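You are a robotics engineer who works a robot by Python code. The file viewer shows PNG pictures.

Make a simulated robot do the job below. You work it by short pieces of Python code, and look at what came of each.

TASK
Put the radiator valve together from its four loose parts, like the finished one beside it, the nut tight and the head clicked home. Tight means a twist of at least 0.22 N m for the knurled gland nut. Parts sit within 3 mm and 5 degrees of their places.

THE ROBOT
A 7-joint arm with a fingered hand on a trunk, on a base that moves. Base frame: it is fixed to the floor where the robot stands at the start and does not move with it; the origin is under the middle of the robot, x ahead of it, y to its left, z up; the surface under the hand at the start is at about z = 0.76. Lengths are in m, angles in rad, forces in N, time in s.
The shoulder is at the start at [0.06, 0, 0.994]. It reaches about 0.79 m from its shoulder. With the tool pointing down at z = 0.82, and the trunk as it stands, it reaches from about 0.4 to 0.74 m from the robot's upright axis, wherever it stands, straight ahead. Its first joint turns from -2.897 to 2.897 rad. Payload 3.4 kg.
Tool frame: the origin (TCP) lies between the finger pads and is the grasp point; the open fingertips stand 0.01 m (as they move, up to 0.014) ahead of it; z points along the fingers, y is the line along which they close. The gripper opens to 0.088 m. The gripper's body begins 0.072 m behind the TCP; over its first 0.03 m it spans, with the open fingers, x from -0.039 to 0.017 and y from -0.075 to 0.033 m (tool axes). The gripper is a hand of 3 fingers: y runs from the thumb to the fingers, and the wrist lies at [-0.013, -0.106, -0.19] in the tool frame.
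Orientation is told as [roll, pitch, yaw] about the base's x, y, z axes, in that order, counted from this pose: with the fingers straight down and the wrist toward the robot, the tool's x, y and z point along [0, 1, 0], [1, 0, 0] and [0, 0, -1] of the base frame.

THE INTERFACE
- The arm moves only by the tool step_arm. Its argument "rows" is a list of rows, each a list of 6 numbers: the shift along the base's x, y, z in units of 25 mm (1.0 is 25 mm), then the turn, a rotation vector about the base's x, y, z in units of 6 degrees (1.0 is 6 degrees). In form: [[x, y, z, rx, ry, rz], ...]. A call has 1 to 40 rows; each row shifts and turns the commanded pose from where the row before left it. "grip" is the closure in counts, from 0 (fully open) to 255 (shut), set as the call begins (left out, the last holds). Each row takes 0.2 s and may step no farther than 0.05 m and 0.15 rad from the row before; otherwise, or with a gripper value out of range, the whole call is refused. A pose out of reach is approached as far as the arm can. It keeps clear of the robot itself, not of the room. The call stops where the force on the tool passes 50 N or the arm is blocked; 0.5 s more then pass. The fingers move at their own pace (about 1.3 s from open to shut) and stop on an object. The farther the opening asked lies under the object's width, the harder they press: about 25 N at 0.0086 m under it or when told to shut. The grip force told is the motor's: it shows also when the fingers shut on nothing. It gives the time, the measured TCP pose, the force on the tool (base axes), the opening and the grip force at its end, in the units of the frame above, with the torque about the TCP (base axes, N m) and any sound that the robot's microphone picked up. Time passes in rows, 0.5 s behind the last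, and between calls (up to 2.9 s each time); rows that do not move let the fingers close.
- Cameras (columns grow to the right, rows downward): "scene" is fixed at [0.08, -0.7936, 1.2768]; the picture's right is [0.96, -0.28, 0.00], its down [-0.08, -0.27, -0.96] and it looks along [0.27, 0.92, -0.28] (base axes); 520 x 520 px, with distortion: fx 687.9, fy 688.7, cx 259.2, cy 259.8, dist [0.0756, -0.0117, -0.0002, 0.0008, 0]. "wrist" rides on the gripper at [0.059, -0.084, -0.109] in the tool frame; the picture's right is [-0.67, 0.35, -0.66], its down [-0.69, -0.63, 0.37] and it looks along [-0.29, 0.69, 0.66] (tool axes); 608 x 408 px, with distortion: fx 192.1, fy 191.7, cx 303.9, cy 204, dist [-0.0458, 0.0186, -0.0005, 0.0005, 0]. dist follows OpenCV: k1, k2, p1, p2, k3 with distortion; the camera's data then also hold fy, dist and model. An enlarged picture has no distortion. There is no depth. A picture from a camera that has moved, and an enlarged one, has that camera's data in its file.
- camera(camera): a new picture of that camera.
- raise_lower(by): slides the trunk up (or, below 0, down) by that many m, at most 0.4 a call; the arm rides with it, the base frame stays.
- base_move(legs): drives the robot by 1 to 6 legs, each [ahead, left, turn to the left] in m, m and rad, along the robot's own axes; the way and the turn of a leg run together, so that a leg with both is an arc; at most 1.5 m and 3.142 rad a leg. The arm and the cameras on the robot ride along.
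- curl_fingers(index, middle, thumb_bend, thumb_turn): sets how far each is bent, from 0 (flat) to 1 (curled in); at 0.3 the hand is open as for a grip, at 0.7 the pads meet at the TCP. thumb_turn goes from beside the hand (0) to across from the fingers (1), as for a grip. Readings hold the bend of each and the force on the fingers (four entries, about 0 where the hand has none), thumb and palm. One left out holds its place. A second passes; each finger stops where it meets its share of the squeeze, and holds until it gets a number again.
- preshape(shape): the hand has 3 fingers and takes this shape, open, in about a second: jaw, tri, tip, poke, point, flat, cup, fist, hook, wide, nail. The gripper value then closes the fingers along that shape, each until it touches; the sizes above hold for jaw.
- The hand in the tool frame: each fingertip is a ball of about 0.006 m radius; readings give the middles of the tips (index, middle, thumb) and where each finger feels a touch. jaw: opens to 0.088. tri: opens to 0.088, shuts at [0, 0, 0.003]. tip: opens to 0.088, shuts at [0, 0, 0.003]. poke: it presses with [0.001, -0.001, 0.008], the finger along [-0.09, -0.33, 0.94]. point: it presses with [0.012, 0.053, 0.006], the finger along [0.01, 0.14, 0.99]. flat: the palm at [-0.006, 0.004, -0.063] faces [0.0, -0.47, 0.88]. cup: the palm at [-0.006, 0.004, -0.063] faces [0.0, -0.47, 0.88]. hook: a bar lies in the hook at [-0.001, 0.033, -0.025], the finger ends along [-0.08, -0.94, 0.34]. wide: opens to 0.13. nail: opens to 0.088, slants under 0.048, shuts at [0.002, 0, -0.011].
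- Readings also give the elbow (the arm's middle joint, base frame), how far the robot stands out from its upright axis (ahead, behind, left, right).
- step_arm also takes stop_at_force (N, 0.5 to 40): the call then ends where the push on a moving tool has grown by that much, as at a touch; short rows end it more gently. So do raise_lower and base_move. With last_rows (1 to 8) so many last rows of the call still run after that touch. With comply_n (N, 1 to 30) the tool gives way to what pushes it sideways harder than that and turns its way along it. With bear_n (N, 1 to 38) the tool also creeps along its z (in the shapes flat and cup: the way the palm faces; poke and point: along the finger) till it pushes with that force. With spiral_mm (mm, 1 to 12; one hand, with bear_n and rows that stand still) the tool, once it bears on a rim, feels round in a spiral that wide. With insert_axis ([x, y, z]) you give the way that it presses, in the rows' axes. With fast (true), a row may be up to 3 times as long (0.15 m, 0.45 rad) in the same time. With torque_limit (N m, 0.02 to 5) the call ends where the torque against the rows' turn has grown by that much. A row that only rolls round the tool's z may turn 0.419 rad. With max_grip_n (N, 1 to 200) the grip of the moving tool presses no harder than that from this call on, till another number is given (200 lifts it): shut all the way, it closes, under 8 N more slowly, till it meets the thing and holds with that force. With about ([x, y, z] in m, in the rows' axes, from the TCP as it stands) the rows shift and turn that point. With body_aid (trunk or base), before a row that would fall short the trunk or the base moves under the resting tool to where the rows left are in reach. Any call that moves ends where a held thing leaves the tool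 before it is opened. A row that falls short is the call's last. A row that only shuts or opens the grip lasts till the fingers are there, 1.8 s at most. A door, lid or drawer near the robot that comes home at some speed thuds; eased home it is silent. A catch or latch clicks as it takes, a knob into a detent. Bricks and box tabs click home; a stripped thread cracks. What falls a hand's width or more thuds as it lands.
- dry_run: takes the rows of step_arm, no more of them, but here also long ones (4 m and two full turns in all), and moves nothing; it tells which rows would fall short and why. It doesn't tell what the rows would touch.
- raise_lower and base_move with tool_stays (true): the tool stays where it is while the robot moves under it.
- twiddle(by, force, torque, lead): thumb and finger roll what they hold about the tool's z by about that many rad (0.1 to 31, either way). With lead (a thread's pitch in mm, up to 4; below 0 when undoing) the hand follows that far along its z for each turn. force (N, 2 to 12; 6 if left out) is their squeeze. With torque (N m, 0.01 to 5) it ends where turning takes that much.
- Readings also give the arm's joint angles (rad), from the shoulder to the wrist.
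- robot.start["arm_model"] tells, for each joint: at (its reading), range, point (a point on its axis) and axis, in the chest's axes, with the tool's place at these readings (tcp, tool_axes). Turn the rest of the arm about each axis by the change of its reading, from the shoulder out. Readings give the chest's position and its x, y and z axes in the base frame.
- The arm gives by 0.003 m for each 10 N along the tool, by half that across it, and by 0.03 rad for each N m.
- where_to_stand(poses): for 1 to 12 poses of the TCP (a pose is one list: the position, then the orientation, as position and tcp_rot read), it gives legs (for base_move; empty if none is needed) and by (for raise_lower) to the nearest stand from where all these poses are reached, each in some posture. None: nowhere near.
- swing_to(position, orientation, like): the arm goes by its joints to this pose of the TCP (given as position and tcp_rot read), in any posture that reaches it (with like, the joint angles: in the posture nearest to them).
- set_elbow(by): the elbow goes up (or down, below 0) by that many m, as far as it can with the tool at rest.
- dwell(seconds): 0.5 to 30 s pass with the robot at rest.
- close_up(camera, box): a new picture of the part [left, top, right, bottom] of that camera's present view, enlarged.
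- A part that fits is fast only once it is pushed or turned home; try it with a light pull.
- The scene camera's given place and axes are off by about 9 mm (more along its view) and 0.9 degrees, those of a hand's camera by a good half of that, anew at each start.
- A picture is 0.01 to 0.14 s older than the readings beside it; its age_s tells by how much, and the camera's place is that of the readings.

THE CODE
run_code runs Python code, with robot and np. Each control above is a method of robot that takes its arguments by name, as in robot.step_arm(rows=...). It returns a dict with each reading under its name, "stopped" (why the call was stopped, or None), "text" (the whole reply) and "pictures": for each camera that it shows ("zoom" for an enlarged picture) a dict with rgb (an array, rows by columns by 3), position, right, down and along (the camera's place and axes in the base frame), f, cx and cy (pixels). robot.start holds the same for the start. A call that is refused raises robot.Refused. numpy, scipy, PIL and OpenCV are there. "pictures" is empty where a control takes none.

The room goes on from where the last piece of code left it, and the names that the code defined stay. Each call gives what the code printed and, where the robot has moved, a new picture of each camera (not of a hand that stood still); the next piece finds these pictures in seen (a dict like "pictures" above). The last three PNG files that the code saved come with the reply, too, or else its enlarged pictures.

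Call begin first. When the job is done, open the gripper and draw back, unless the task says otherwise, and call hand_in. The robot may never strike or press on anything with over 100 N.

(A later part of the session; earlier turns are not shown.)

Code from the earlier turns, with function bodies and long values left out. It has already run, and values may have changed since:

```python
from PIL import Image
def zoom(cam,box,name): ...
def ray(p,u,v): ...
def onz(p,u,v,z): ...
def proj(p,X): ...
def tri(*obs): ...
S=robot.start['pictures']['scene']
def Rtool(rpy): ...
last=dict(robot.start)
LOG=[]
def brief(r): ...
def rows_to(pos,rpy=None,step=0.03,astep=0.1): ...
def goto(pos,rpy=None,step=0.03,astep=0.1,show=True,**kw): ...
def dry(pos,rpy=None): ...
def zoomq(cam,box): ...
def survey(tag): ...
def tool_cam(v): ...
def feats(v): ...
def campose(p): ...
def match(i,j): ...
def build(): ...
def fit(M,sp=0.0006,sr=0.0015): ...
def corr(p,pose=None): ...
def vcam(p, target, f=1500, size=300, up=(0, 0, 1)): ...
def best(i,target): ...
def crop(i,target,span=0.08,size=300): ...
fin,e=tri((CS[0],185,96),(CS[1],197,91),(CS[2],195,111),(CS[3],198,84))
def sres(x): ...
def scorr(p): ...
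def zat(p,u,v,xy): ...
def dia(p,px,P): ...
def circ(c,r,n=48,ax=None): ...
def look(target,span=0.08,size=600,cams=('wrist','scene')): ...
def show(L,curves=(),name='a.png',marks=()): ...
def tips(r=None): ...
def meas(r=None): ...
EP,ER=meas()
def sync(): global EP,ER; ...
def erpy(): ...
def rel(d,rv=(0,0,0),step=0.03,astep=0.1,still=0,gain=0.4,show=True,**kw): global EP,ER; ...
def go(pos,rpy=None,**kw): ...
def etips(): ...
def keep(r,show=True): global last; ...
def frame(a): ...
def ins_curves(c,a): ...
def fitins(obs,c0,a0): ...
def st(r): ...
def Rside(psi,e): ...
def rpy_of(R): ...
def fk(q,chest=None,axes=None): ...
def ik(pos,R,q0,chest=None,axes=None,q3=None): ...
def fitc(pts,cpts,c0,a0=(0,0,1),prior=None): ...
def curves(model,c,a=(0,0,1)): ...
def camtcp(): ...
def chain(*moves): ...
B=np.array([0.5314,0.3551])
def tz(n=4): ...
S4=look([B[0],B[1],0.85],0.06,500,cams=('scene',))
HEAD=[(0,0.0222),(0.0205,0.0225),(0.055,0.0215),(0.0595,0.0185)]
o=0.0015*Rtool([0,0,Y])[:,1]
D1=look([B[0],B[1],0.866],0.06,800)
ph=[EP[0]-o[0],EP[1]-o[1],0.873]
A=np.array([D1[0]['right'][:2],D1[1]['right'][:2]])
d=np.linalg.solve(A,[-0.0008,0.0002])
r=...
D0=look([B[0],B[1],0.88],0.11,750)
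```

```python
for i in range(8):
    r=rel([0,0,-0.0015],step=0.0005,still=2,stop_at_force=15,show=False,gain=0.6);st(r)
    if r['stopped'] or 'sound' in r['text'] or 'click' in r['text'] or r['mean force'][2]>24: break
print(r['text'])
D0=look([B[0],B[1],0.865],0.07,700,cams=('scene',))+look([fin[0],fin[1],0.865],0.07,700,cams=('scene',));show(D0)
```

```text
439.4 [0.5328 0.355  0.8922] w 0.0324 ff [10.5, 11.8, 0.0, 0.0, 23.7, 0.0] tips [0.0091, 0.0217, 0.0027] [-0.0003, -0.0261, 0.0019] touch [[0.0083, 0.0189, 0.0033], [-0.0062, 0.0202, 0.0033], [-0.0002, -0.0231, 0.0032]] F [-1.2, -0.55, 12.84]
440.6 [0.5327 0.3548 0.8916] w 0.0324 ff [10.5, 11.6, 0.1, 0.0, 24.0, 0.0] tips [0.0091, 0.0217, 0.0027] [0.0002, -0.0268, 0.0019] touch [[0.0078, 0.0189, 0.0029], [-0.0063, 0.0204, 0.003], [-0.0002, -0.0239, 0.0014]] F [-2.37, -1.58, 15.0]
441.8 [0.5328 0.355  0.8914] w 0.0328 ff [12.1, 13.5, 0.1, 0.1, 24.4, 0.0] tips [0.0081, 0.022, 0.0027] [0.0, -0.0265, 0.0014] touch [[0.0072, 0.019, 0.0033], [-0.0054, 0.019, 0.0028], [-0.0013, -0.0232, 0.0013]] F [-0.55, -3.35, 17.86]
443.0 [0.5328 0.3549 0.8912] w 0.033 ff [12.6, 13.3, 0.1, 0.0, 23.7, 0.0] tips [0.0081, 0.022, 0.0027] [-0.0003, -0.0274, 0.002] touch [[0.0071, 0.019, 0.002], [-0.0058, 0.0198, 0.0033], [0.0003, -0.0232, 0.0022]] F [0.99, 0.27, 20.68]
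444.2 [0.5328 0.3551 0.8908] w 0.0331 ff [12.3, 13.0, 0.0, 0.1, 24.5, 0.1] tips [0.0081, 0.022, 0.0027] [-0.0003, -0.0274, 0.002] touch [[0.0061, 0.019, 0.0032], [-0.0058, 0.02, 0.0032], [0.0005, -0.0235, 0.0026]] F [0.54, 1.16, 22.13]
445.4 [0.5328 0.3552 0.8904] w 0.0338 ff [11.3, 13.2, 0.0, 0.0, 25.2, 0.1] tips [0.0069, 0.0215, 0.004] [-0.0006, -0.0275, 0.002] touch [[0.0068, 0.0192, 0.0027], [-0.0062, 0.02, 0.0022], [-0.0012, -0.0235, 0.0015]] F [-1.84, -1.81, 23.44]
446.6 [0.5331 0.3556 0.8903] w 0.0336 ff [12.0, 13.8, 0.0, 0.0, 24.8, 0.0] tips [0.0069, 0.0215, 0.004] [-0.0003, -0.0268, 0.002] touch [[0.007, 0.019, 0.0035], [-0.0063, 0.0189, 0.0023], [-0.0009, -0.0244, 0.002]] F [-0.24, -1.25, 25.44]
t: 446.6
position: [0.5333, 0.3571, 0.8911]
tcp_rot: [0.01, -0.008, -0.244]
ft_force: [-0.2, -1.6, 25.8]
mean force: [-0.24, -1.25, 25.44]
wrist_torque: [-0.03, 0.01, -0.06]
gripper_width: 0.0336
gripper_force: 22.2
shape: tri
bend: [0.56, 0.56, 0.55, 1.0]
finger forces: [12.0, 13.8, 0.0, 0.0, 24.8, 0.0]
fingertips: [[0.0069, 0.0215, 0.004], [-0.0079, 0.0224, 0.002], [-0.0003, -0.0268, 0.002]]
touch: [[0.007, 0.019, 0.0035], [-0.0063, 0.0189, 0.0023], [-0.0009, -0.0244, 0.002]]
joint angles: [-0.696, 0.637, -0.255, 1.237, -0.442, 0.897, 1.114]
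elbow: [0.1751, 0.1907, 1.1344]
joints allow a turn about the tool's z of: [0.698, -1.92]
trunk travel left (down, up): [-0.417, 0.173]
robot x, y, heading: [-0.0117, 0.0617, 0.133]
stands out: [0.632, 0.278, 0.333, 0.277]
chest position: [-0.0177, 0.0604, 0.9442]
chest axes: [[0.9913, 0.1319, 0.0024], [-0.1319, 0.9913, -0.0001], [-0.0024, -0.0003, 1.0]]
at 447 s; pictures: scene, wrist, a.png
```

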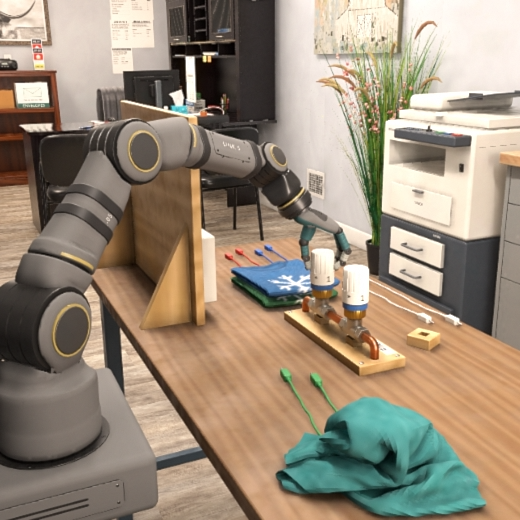

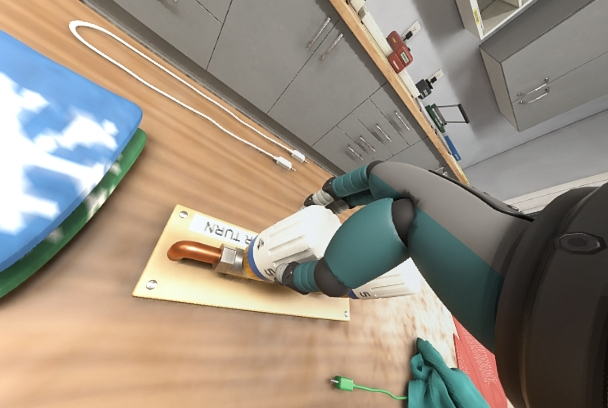

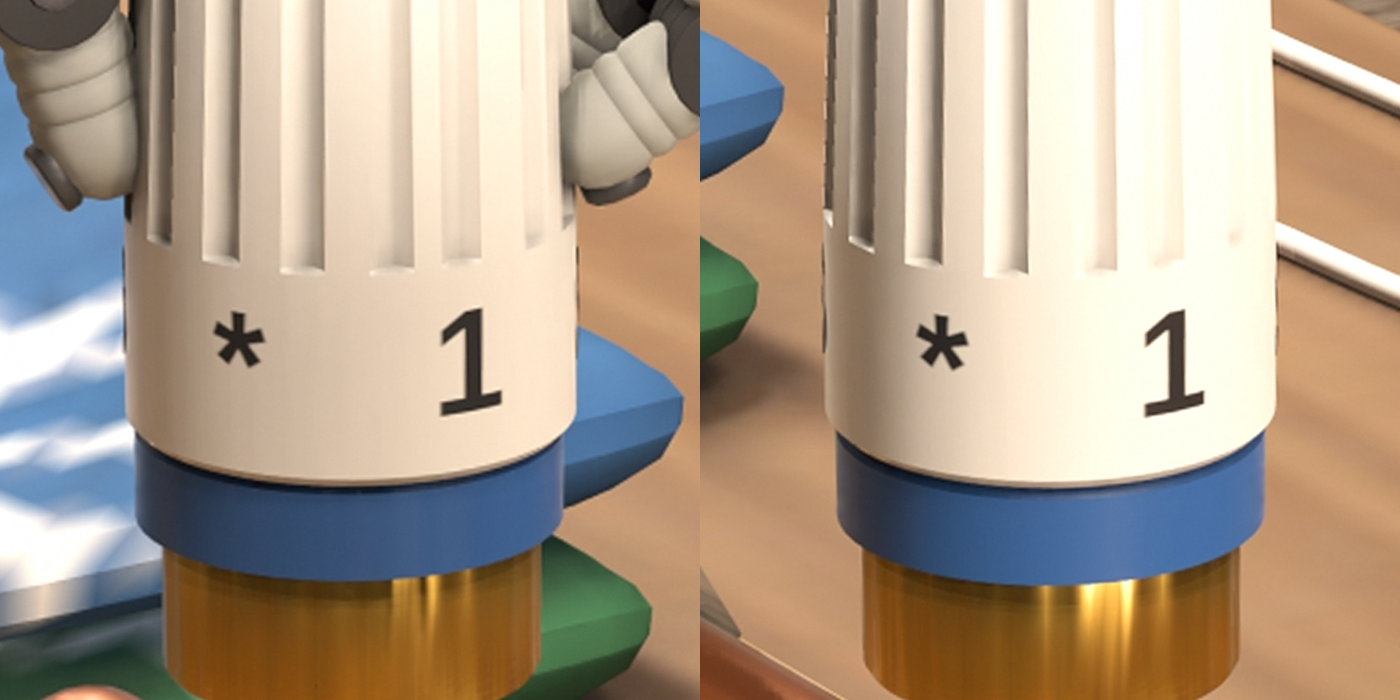

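```python
ks={}
for l in LOG:
    for k in l: ks.setdefault(k,[]).append(l.get('t'))
print({k:(len(v),v[-3:]) for k,v in ks.items() if len(v)<60})
for l in LOG:
    for line in l.get('text','').split('\n'):
        if any(w in line.lower() for w in ('click','heard','sound','thud','crack','snap','micro')): print(l['t'],line)
```

```text
{'out of reach, approached as far as the arm can': (1, [86.3]), 'stopped in row 10': (1, [90.4]), 'stopped in row 9': (1, [95.3]), 'stopped in row 11': (2, [150.3, 352.9]), 'stopped in row 29': (1, [202.1]), 'fingers rolled': (3, [238.7, 269.4, 288.2]), 'strokes': (3, [238.7, 269.4, 288.2]), 'stopped in row 26': (1, [380.8]), 'stopped in row 16': (1, [426.7]), 'heard': (1, [437.0])}
437.0 heard: snap
at 447 s; pictures: none, as the robot has not moved
```

```python
def heard(r):
    if r.get('heard'): print('HEARD',r['heard'])
for i in range(22):
    f=last['mean force'][2]
    dz=0.003 if f>10 else 0.001
    r=rel([0,0,dz],step=0.001,still=2,show=False,gain=0.6);heard(r);print(round(EP[2],4),r['mean force'])
    if r['stopped'] or r['mean force'][2]<-3.5: break
D0=look([B[0],B[1],0.865],0.07,700,cams=('scene',))+look([fin[0],fin[1],0.865],0.07,700,cams=('scene',));show(D0)
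```

```text
0.8923 [-0.99, -1.7, 21.22]
0.893 [-0.2, -1.52, 17.19]
0.8918 [0.12, -2.16, 11.4]
0.8933 [0.74, -1.0, 6.89]
0.8932 [1.27, -0.19, 4.8]
0.8931 [0.91, -0.17, 4.73]
0.8932 [0.29, -0.76, 2.26]
0.8934 [1.58, -0.51, 0.46]
0.8934 [1.31, -0.55, -0.63]
0.8936 [1.61, -0.66, -2.68]
0.8938 [0.71, -0.09, -5.52]
at 456 s; pictures: scene, wrist, a.png
```

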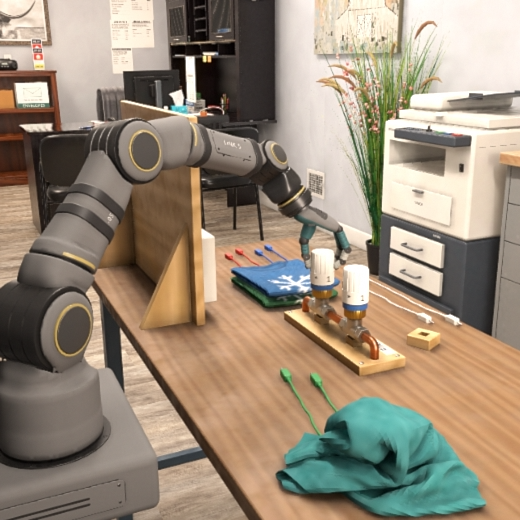

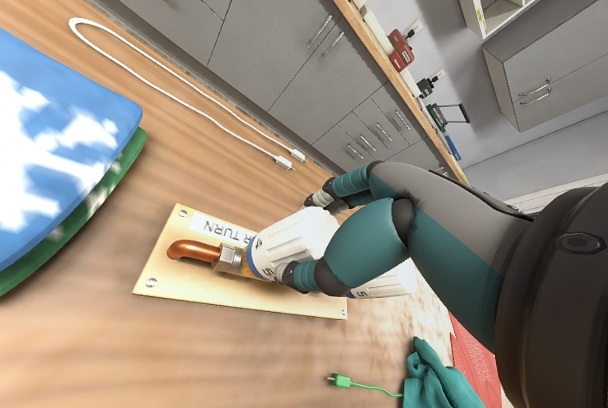

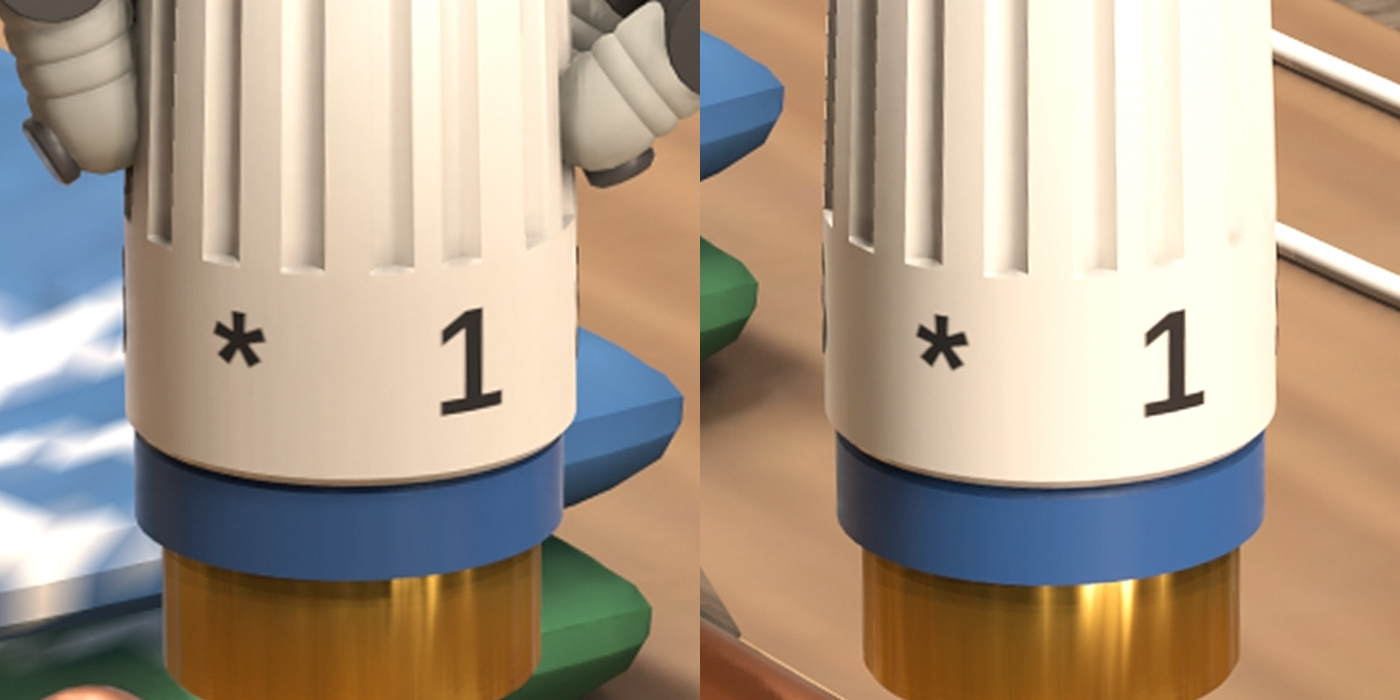

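```python
r=rel([0,0,-0.003],step=0.001,still=2,show=False,gain=0.6);heard(r);print(r['mean force'])
r=rel([0,0,0],still=6,grip=70,show=False,gain=0.6);heard(r);st(r)
r=rel([0,0,0.06],step=0.008,stop_at_force=4,show=False);heard(r)
r=go([0.43,0.27,1.0],[0,0,0.3],step=0.02,grip=0,show=False);heard(r)
r=keep(robot.dwell(seconds=3));print(r['elbow'])
E1=look([B[0],B[1],0.872],0.12,600);E2=look([fin[0],fin[1],0.872],0.12,600)
Image.fromarray(np.vstack([np.hstack([E1[j]['rgb'],E2[j]['rgb']]) for j in (1,0)])).save('a.png')
S5=look([B[0],B[1],0.85],0.06,500,cams=('scene',));show([S4[0],S5[0]],name='b.png')
fs=robot.camera(camera='scene')['pictures']['scene']['rgb']
Image.fromarray(np.hstack([S['rgb'],fs])).save('c.png')
print([(l['t'],l['heard']) for l in LOG if l.get('heard')])
```

```text
[-0.31, -1.27, 0.1]
459.7 [0.5337 0.3554 0.8925] w 0.0645 ff [0.1, 0.0, 0.0, 0.1, 0.0, 0.1] tips [0.0079, 0.038, 0.0028] [-0.0006, -0.0388, 0.0023] touch None F [0.32, -0.49, 0.43]
t 468.0 pos [0.4307, 0.2707, 0.9983] rot [0.005, -0.001, 0.302] F [-0.1, 0.1, 0.5] T [0.04, -0.02, -0.01] w 0.0815 gf 0.0 STOP: None
   > mean force: [0.09, -0.03, 0.08]
[0.0608, 0.0727, 1.2061]
[(437.0, 'snap')]
at 478 s; pictures: scene, wrist, a.png, b.png, c.png
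```

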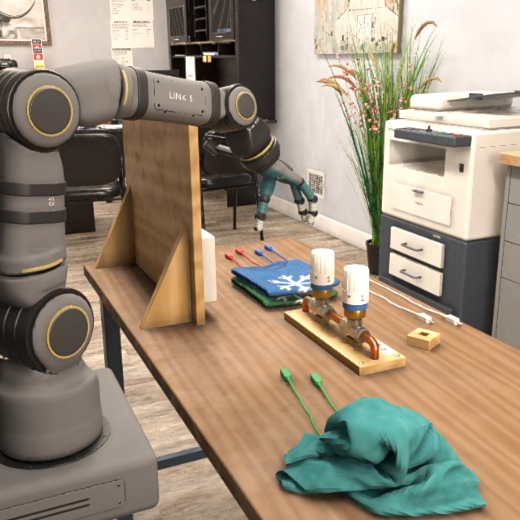

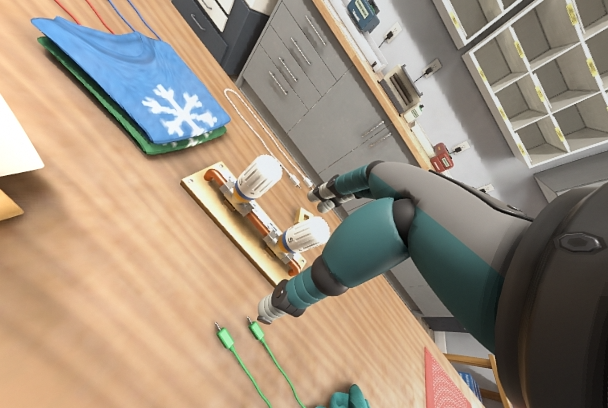

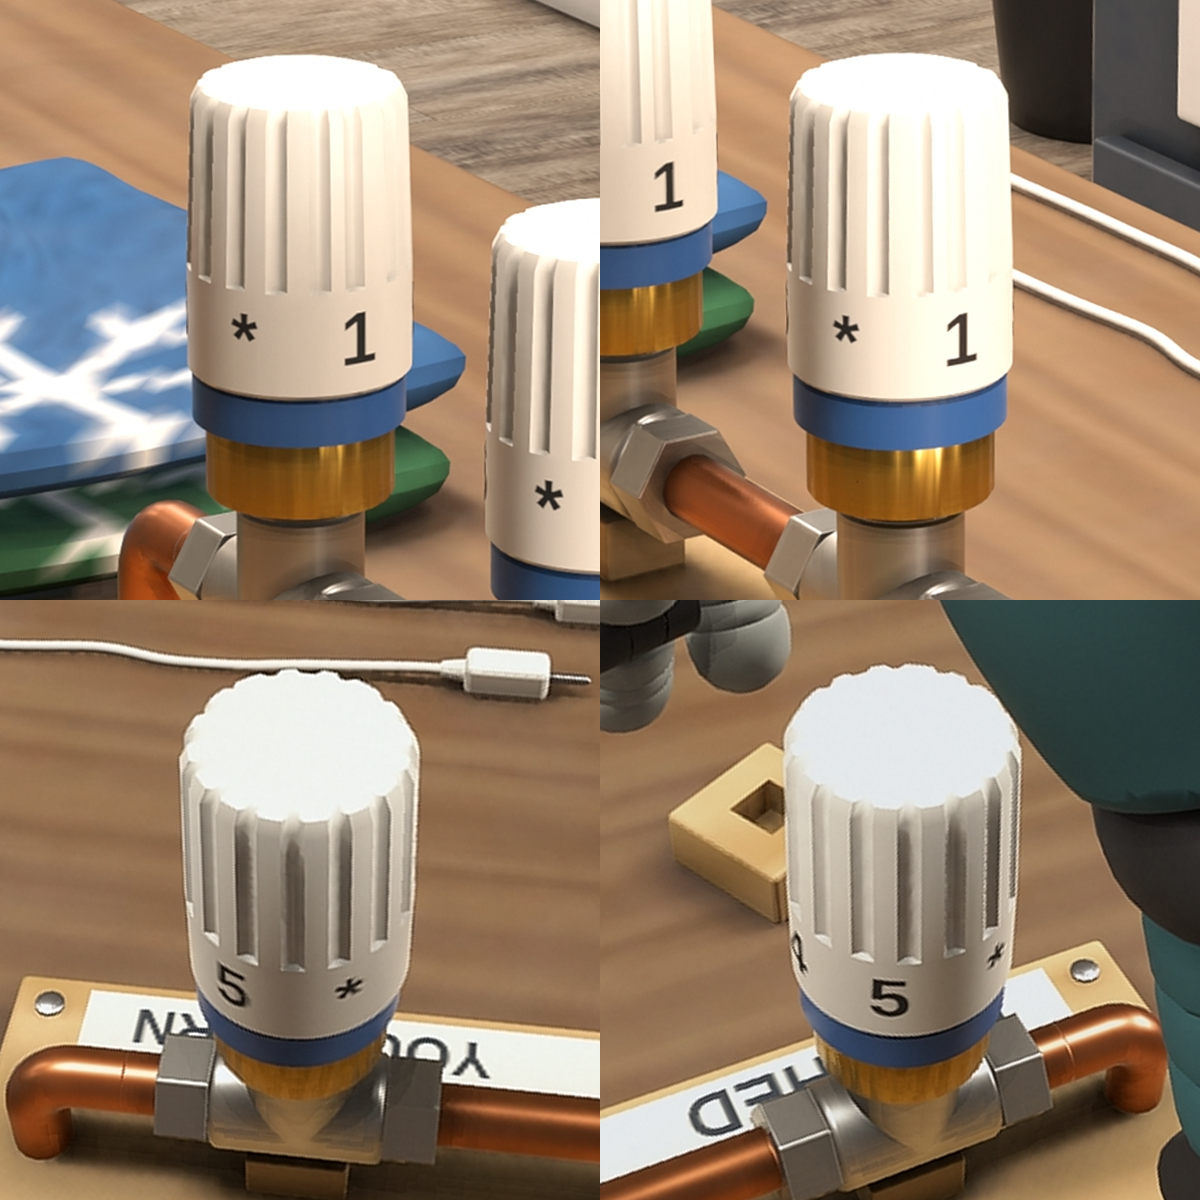

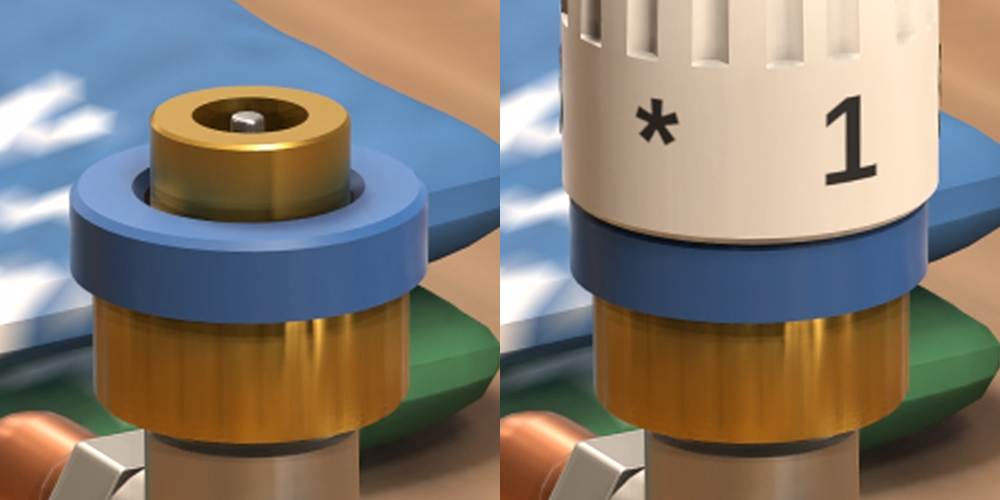

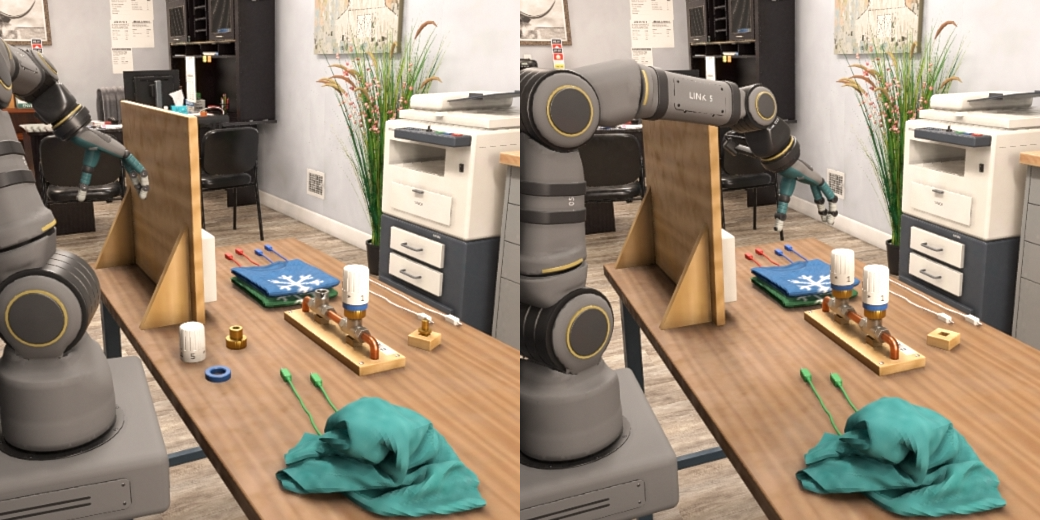

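Request:
hand_in()

```text
Handed in.
```

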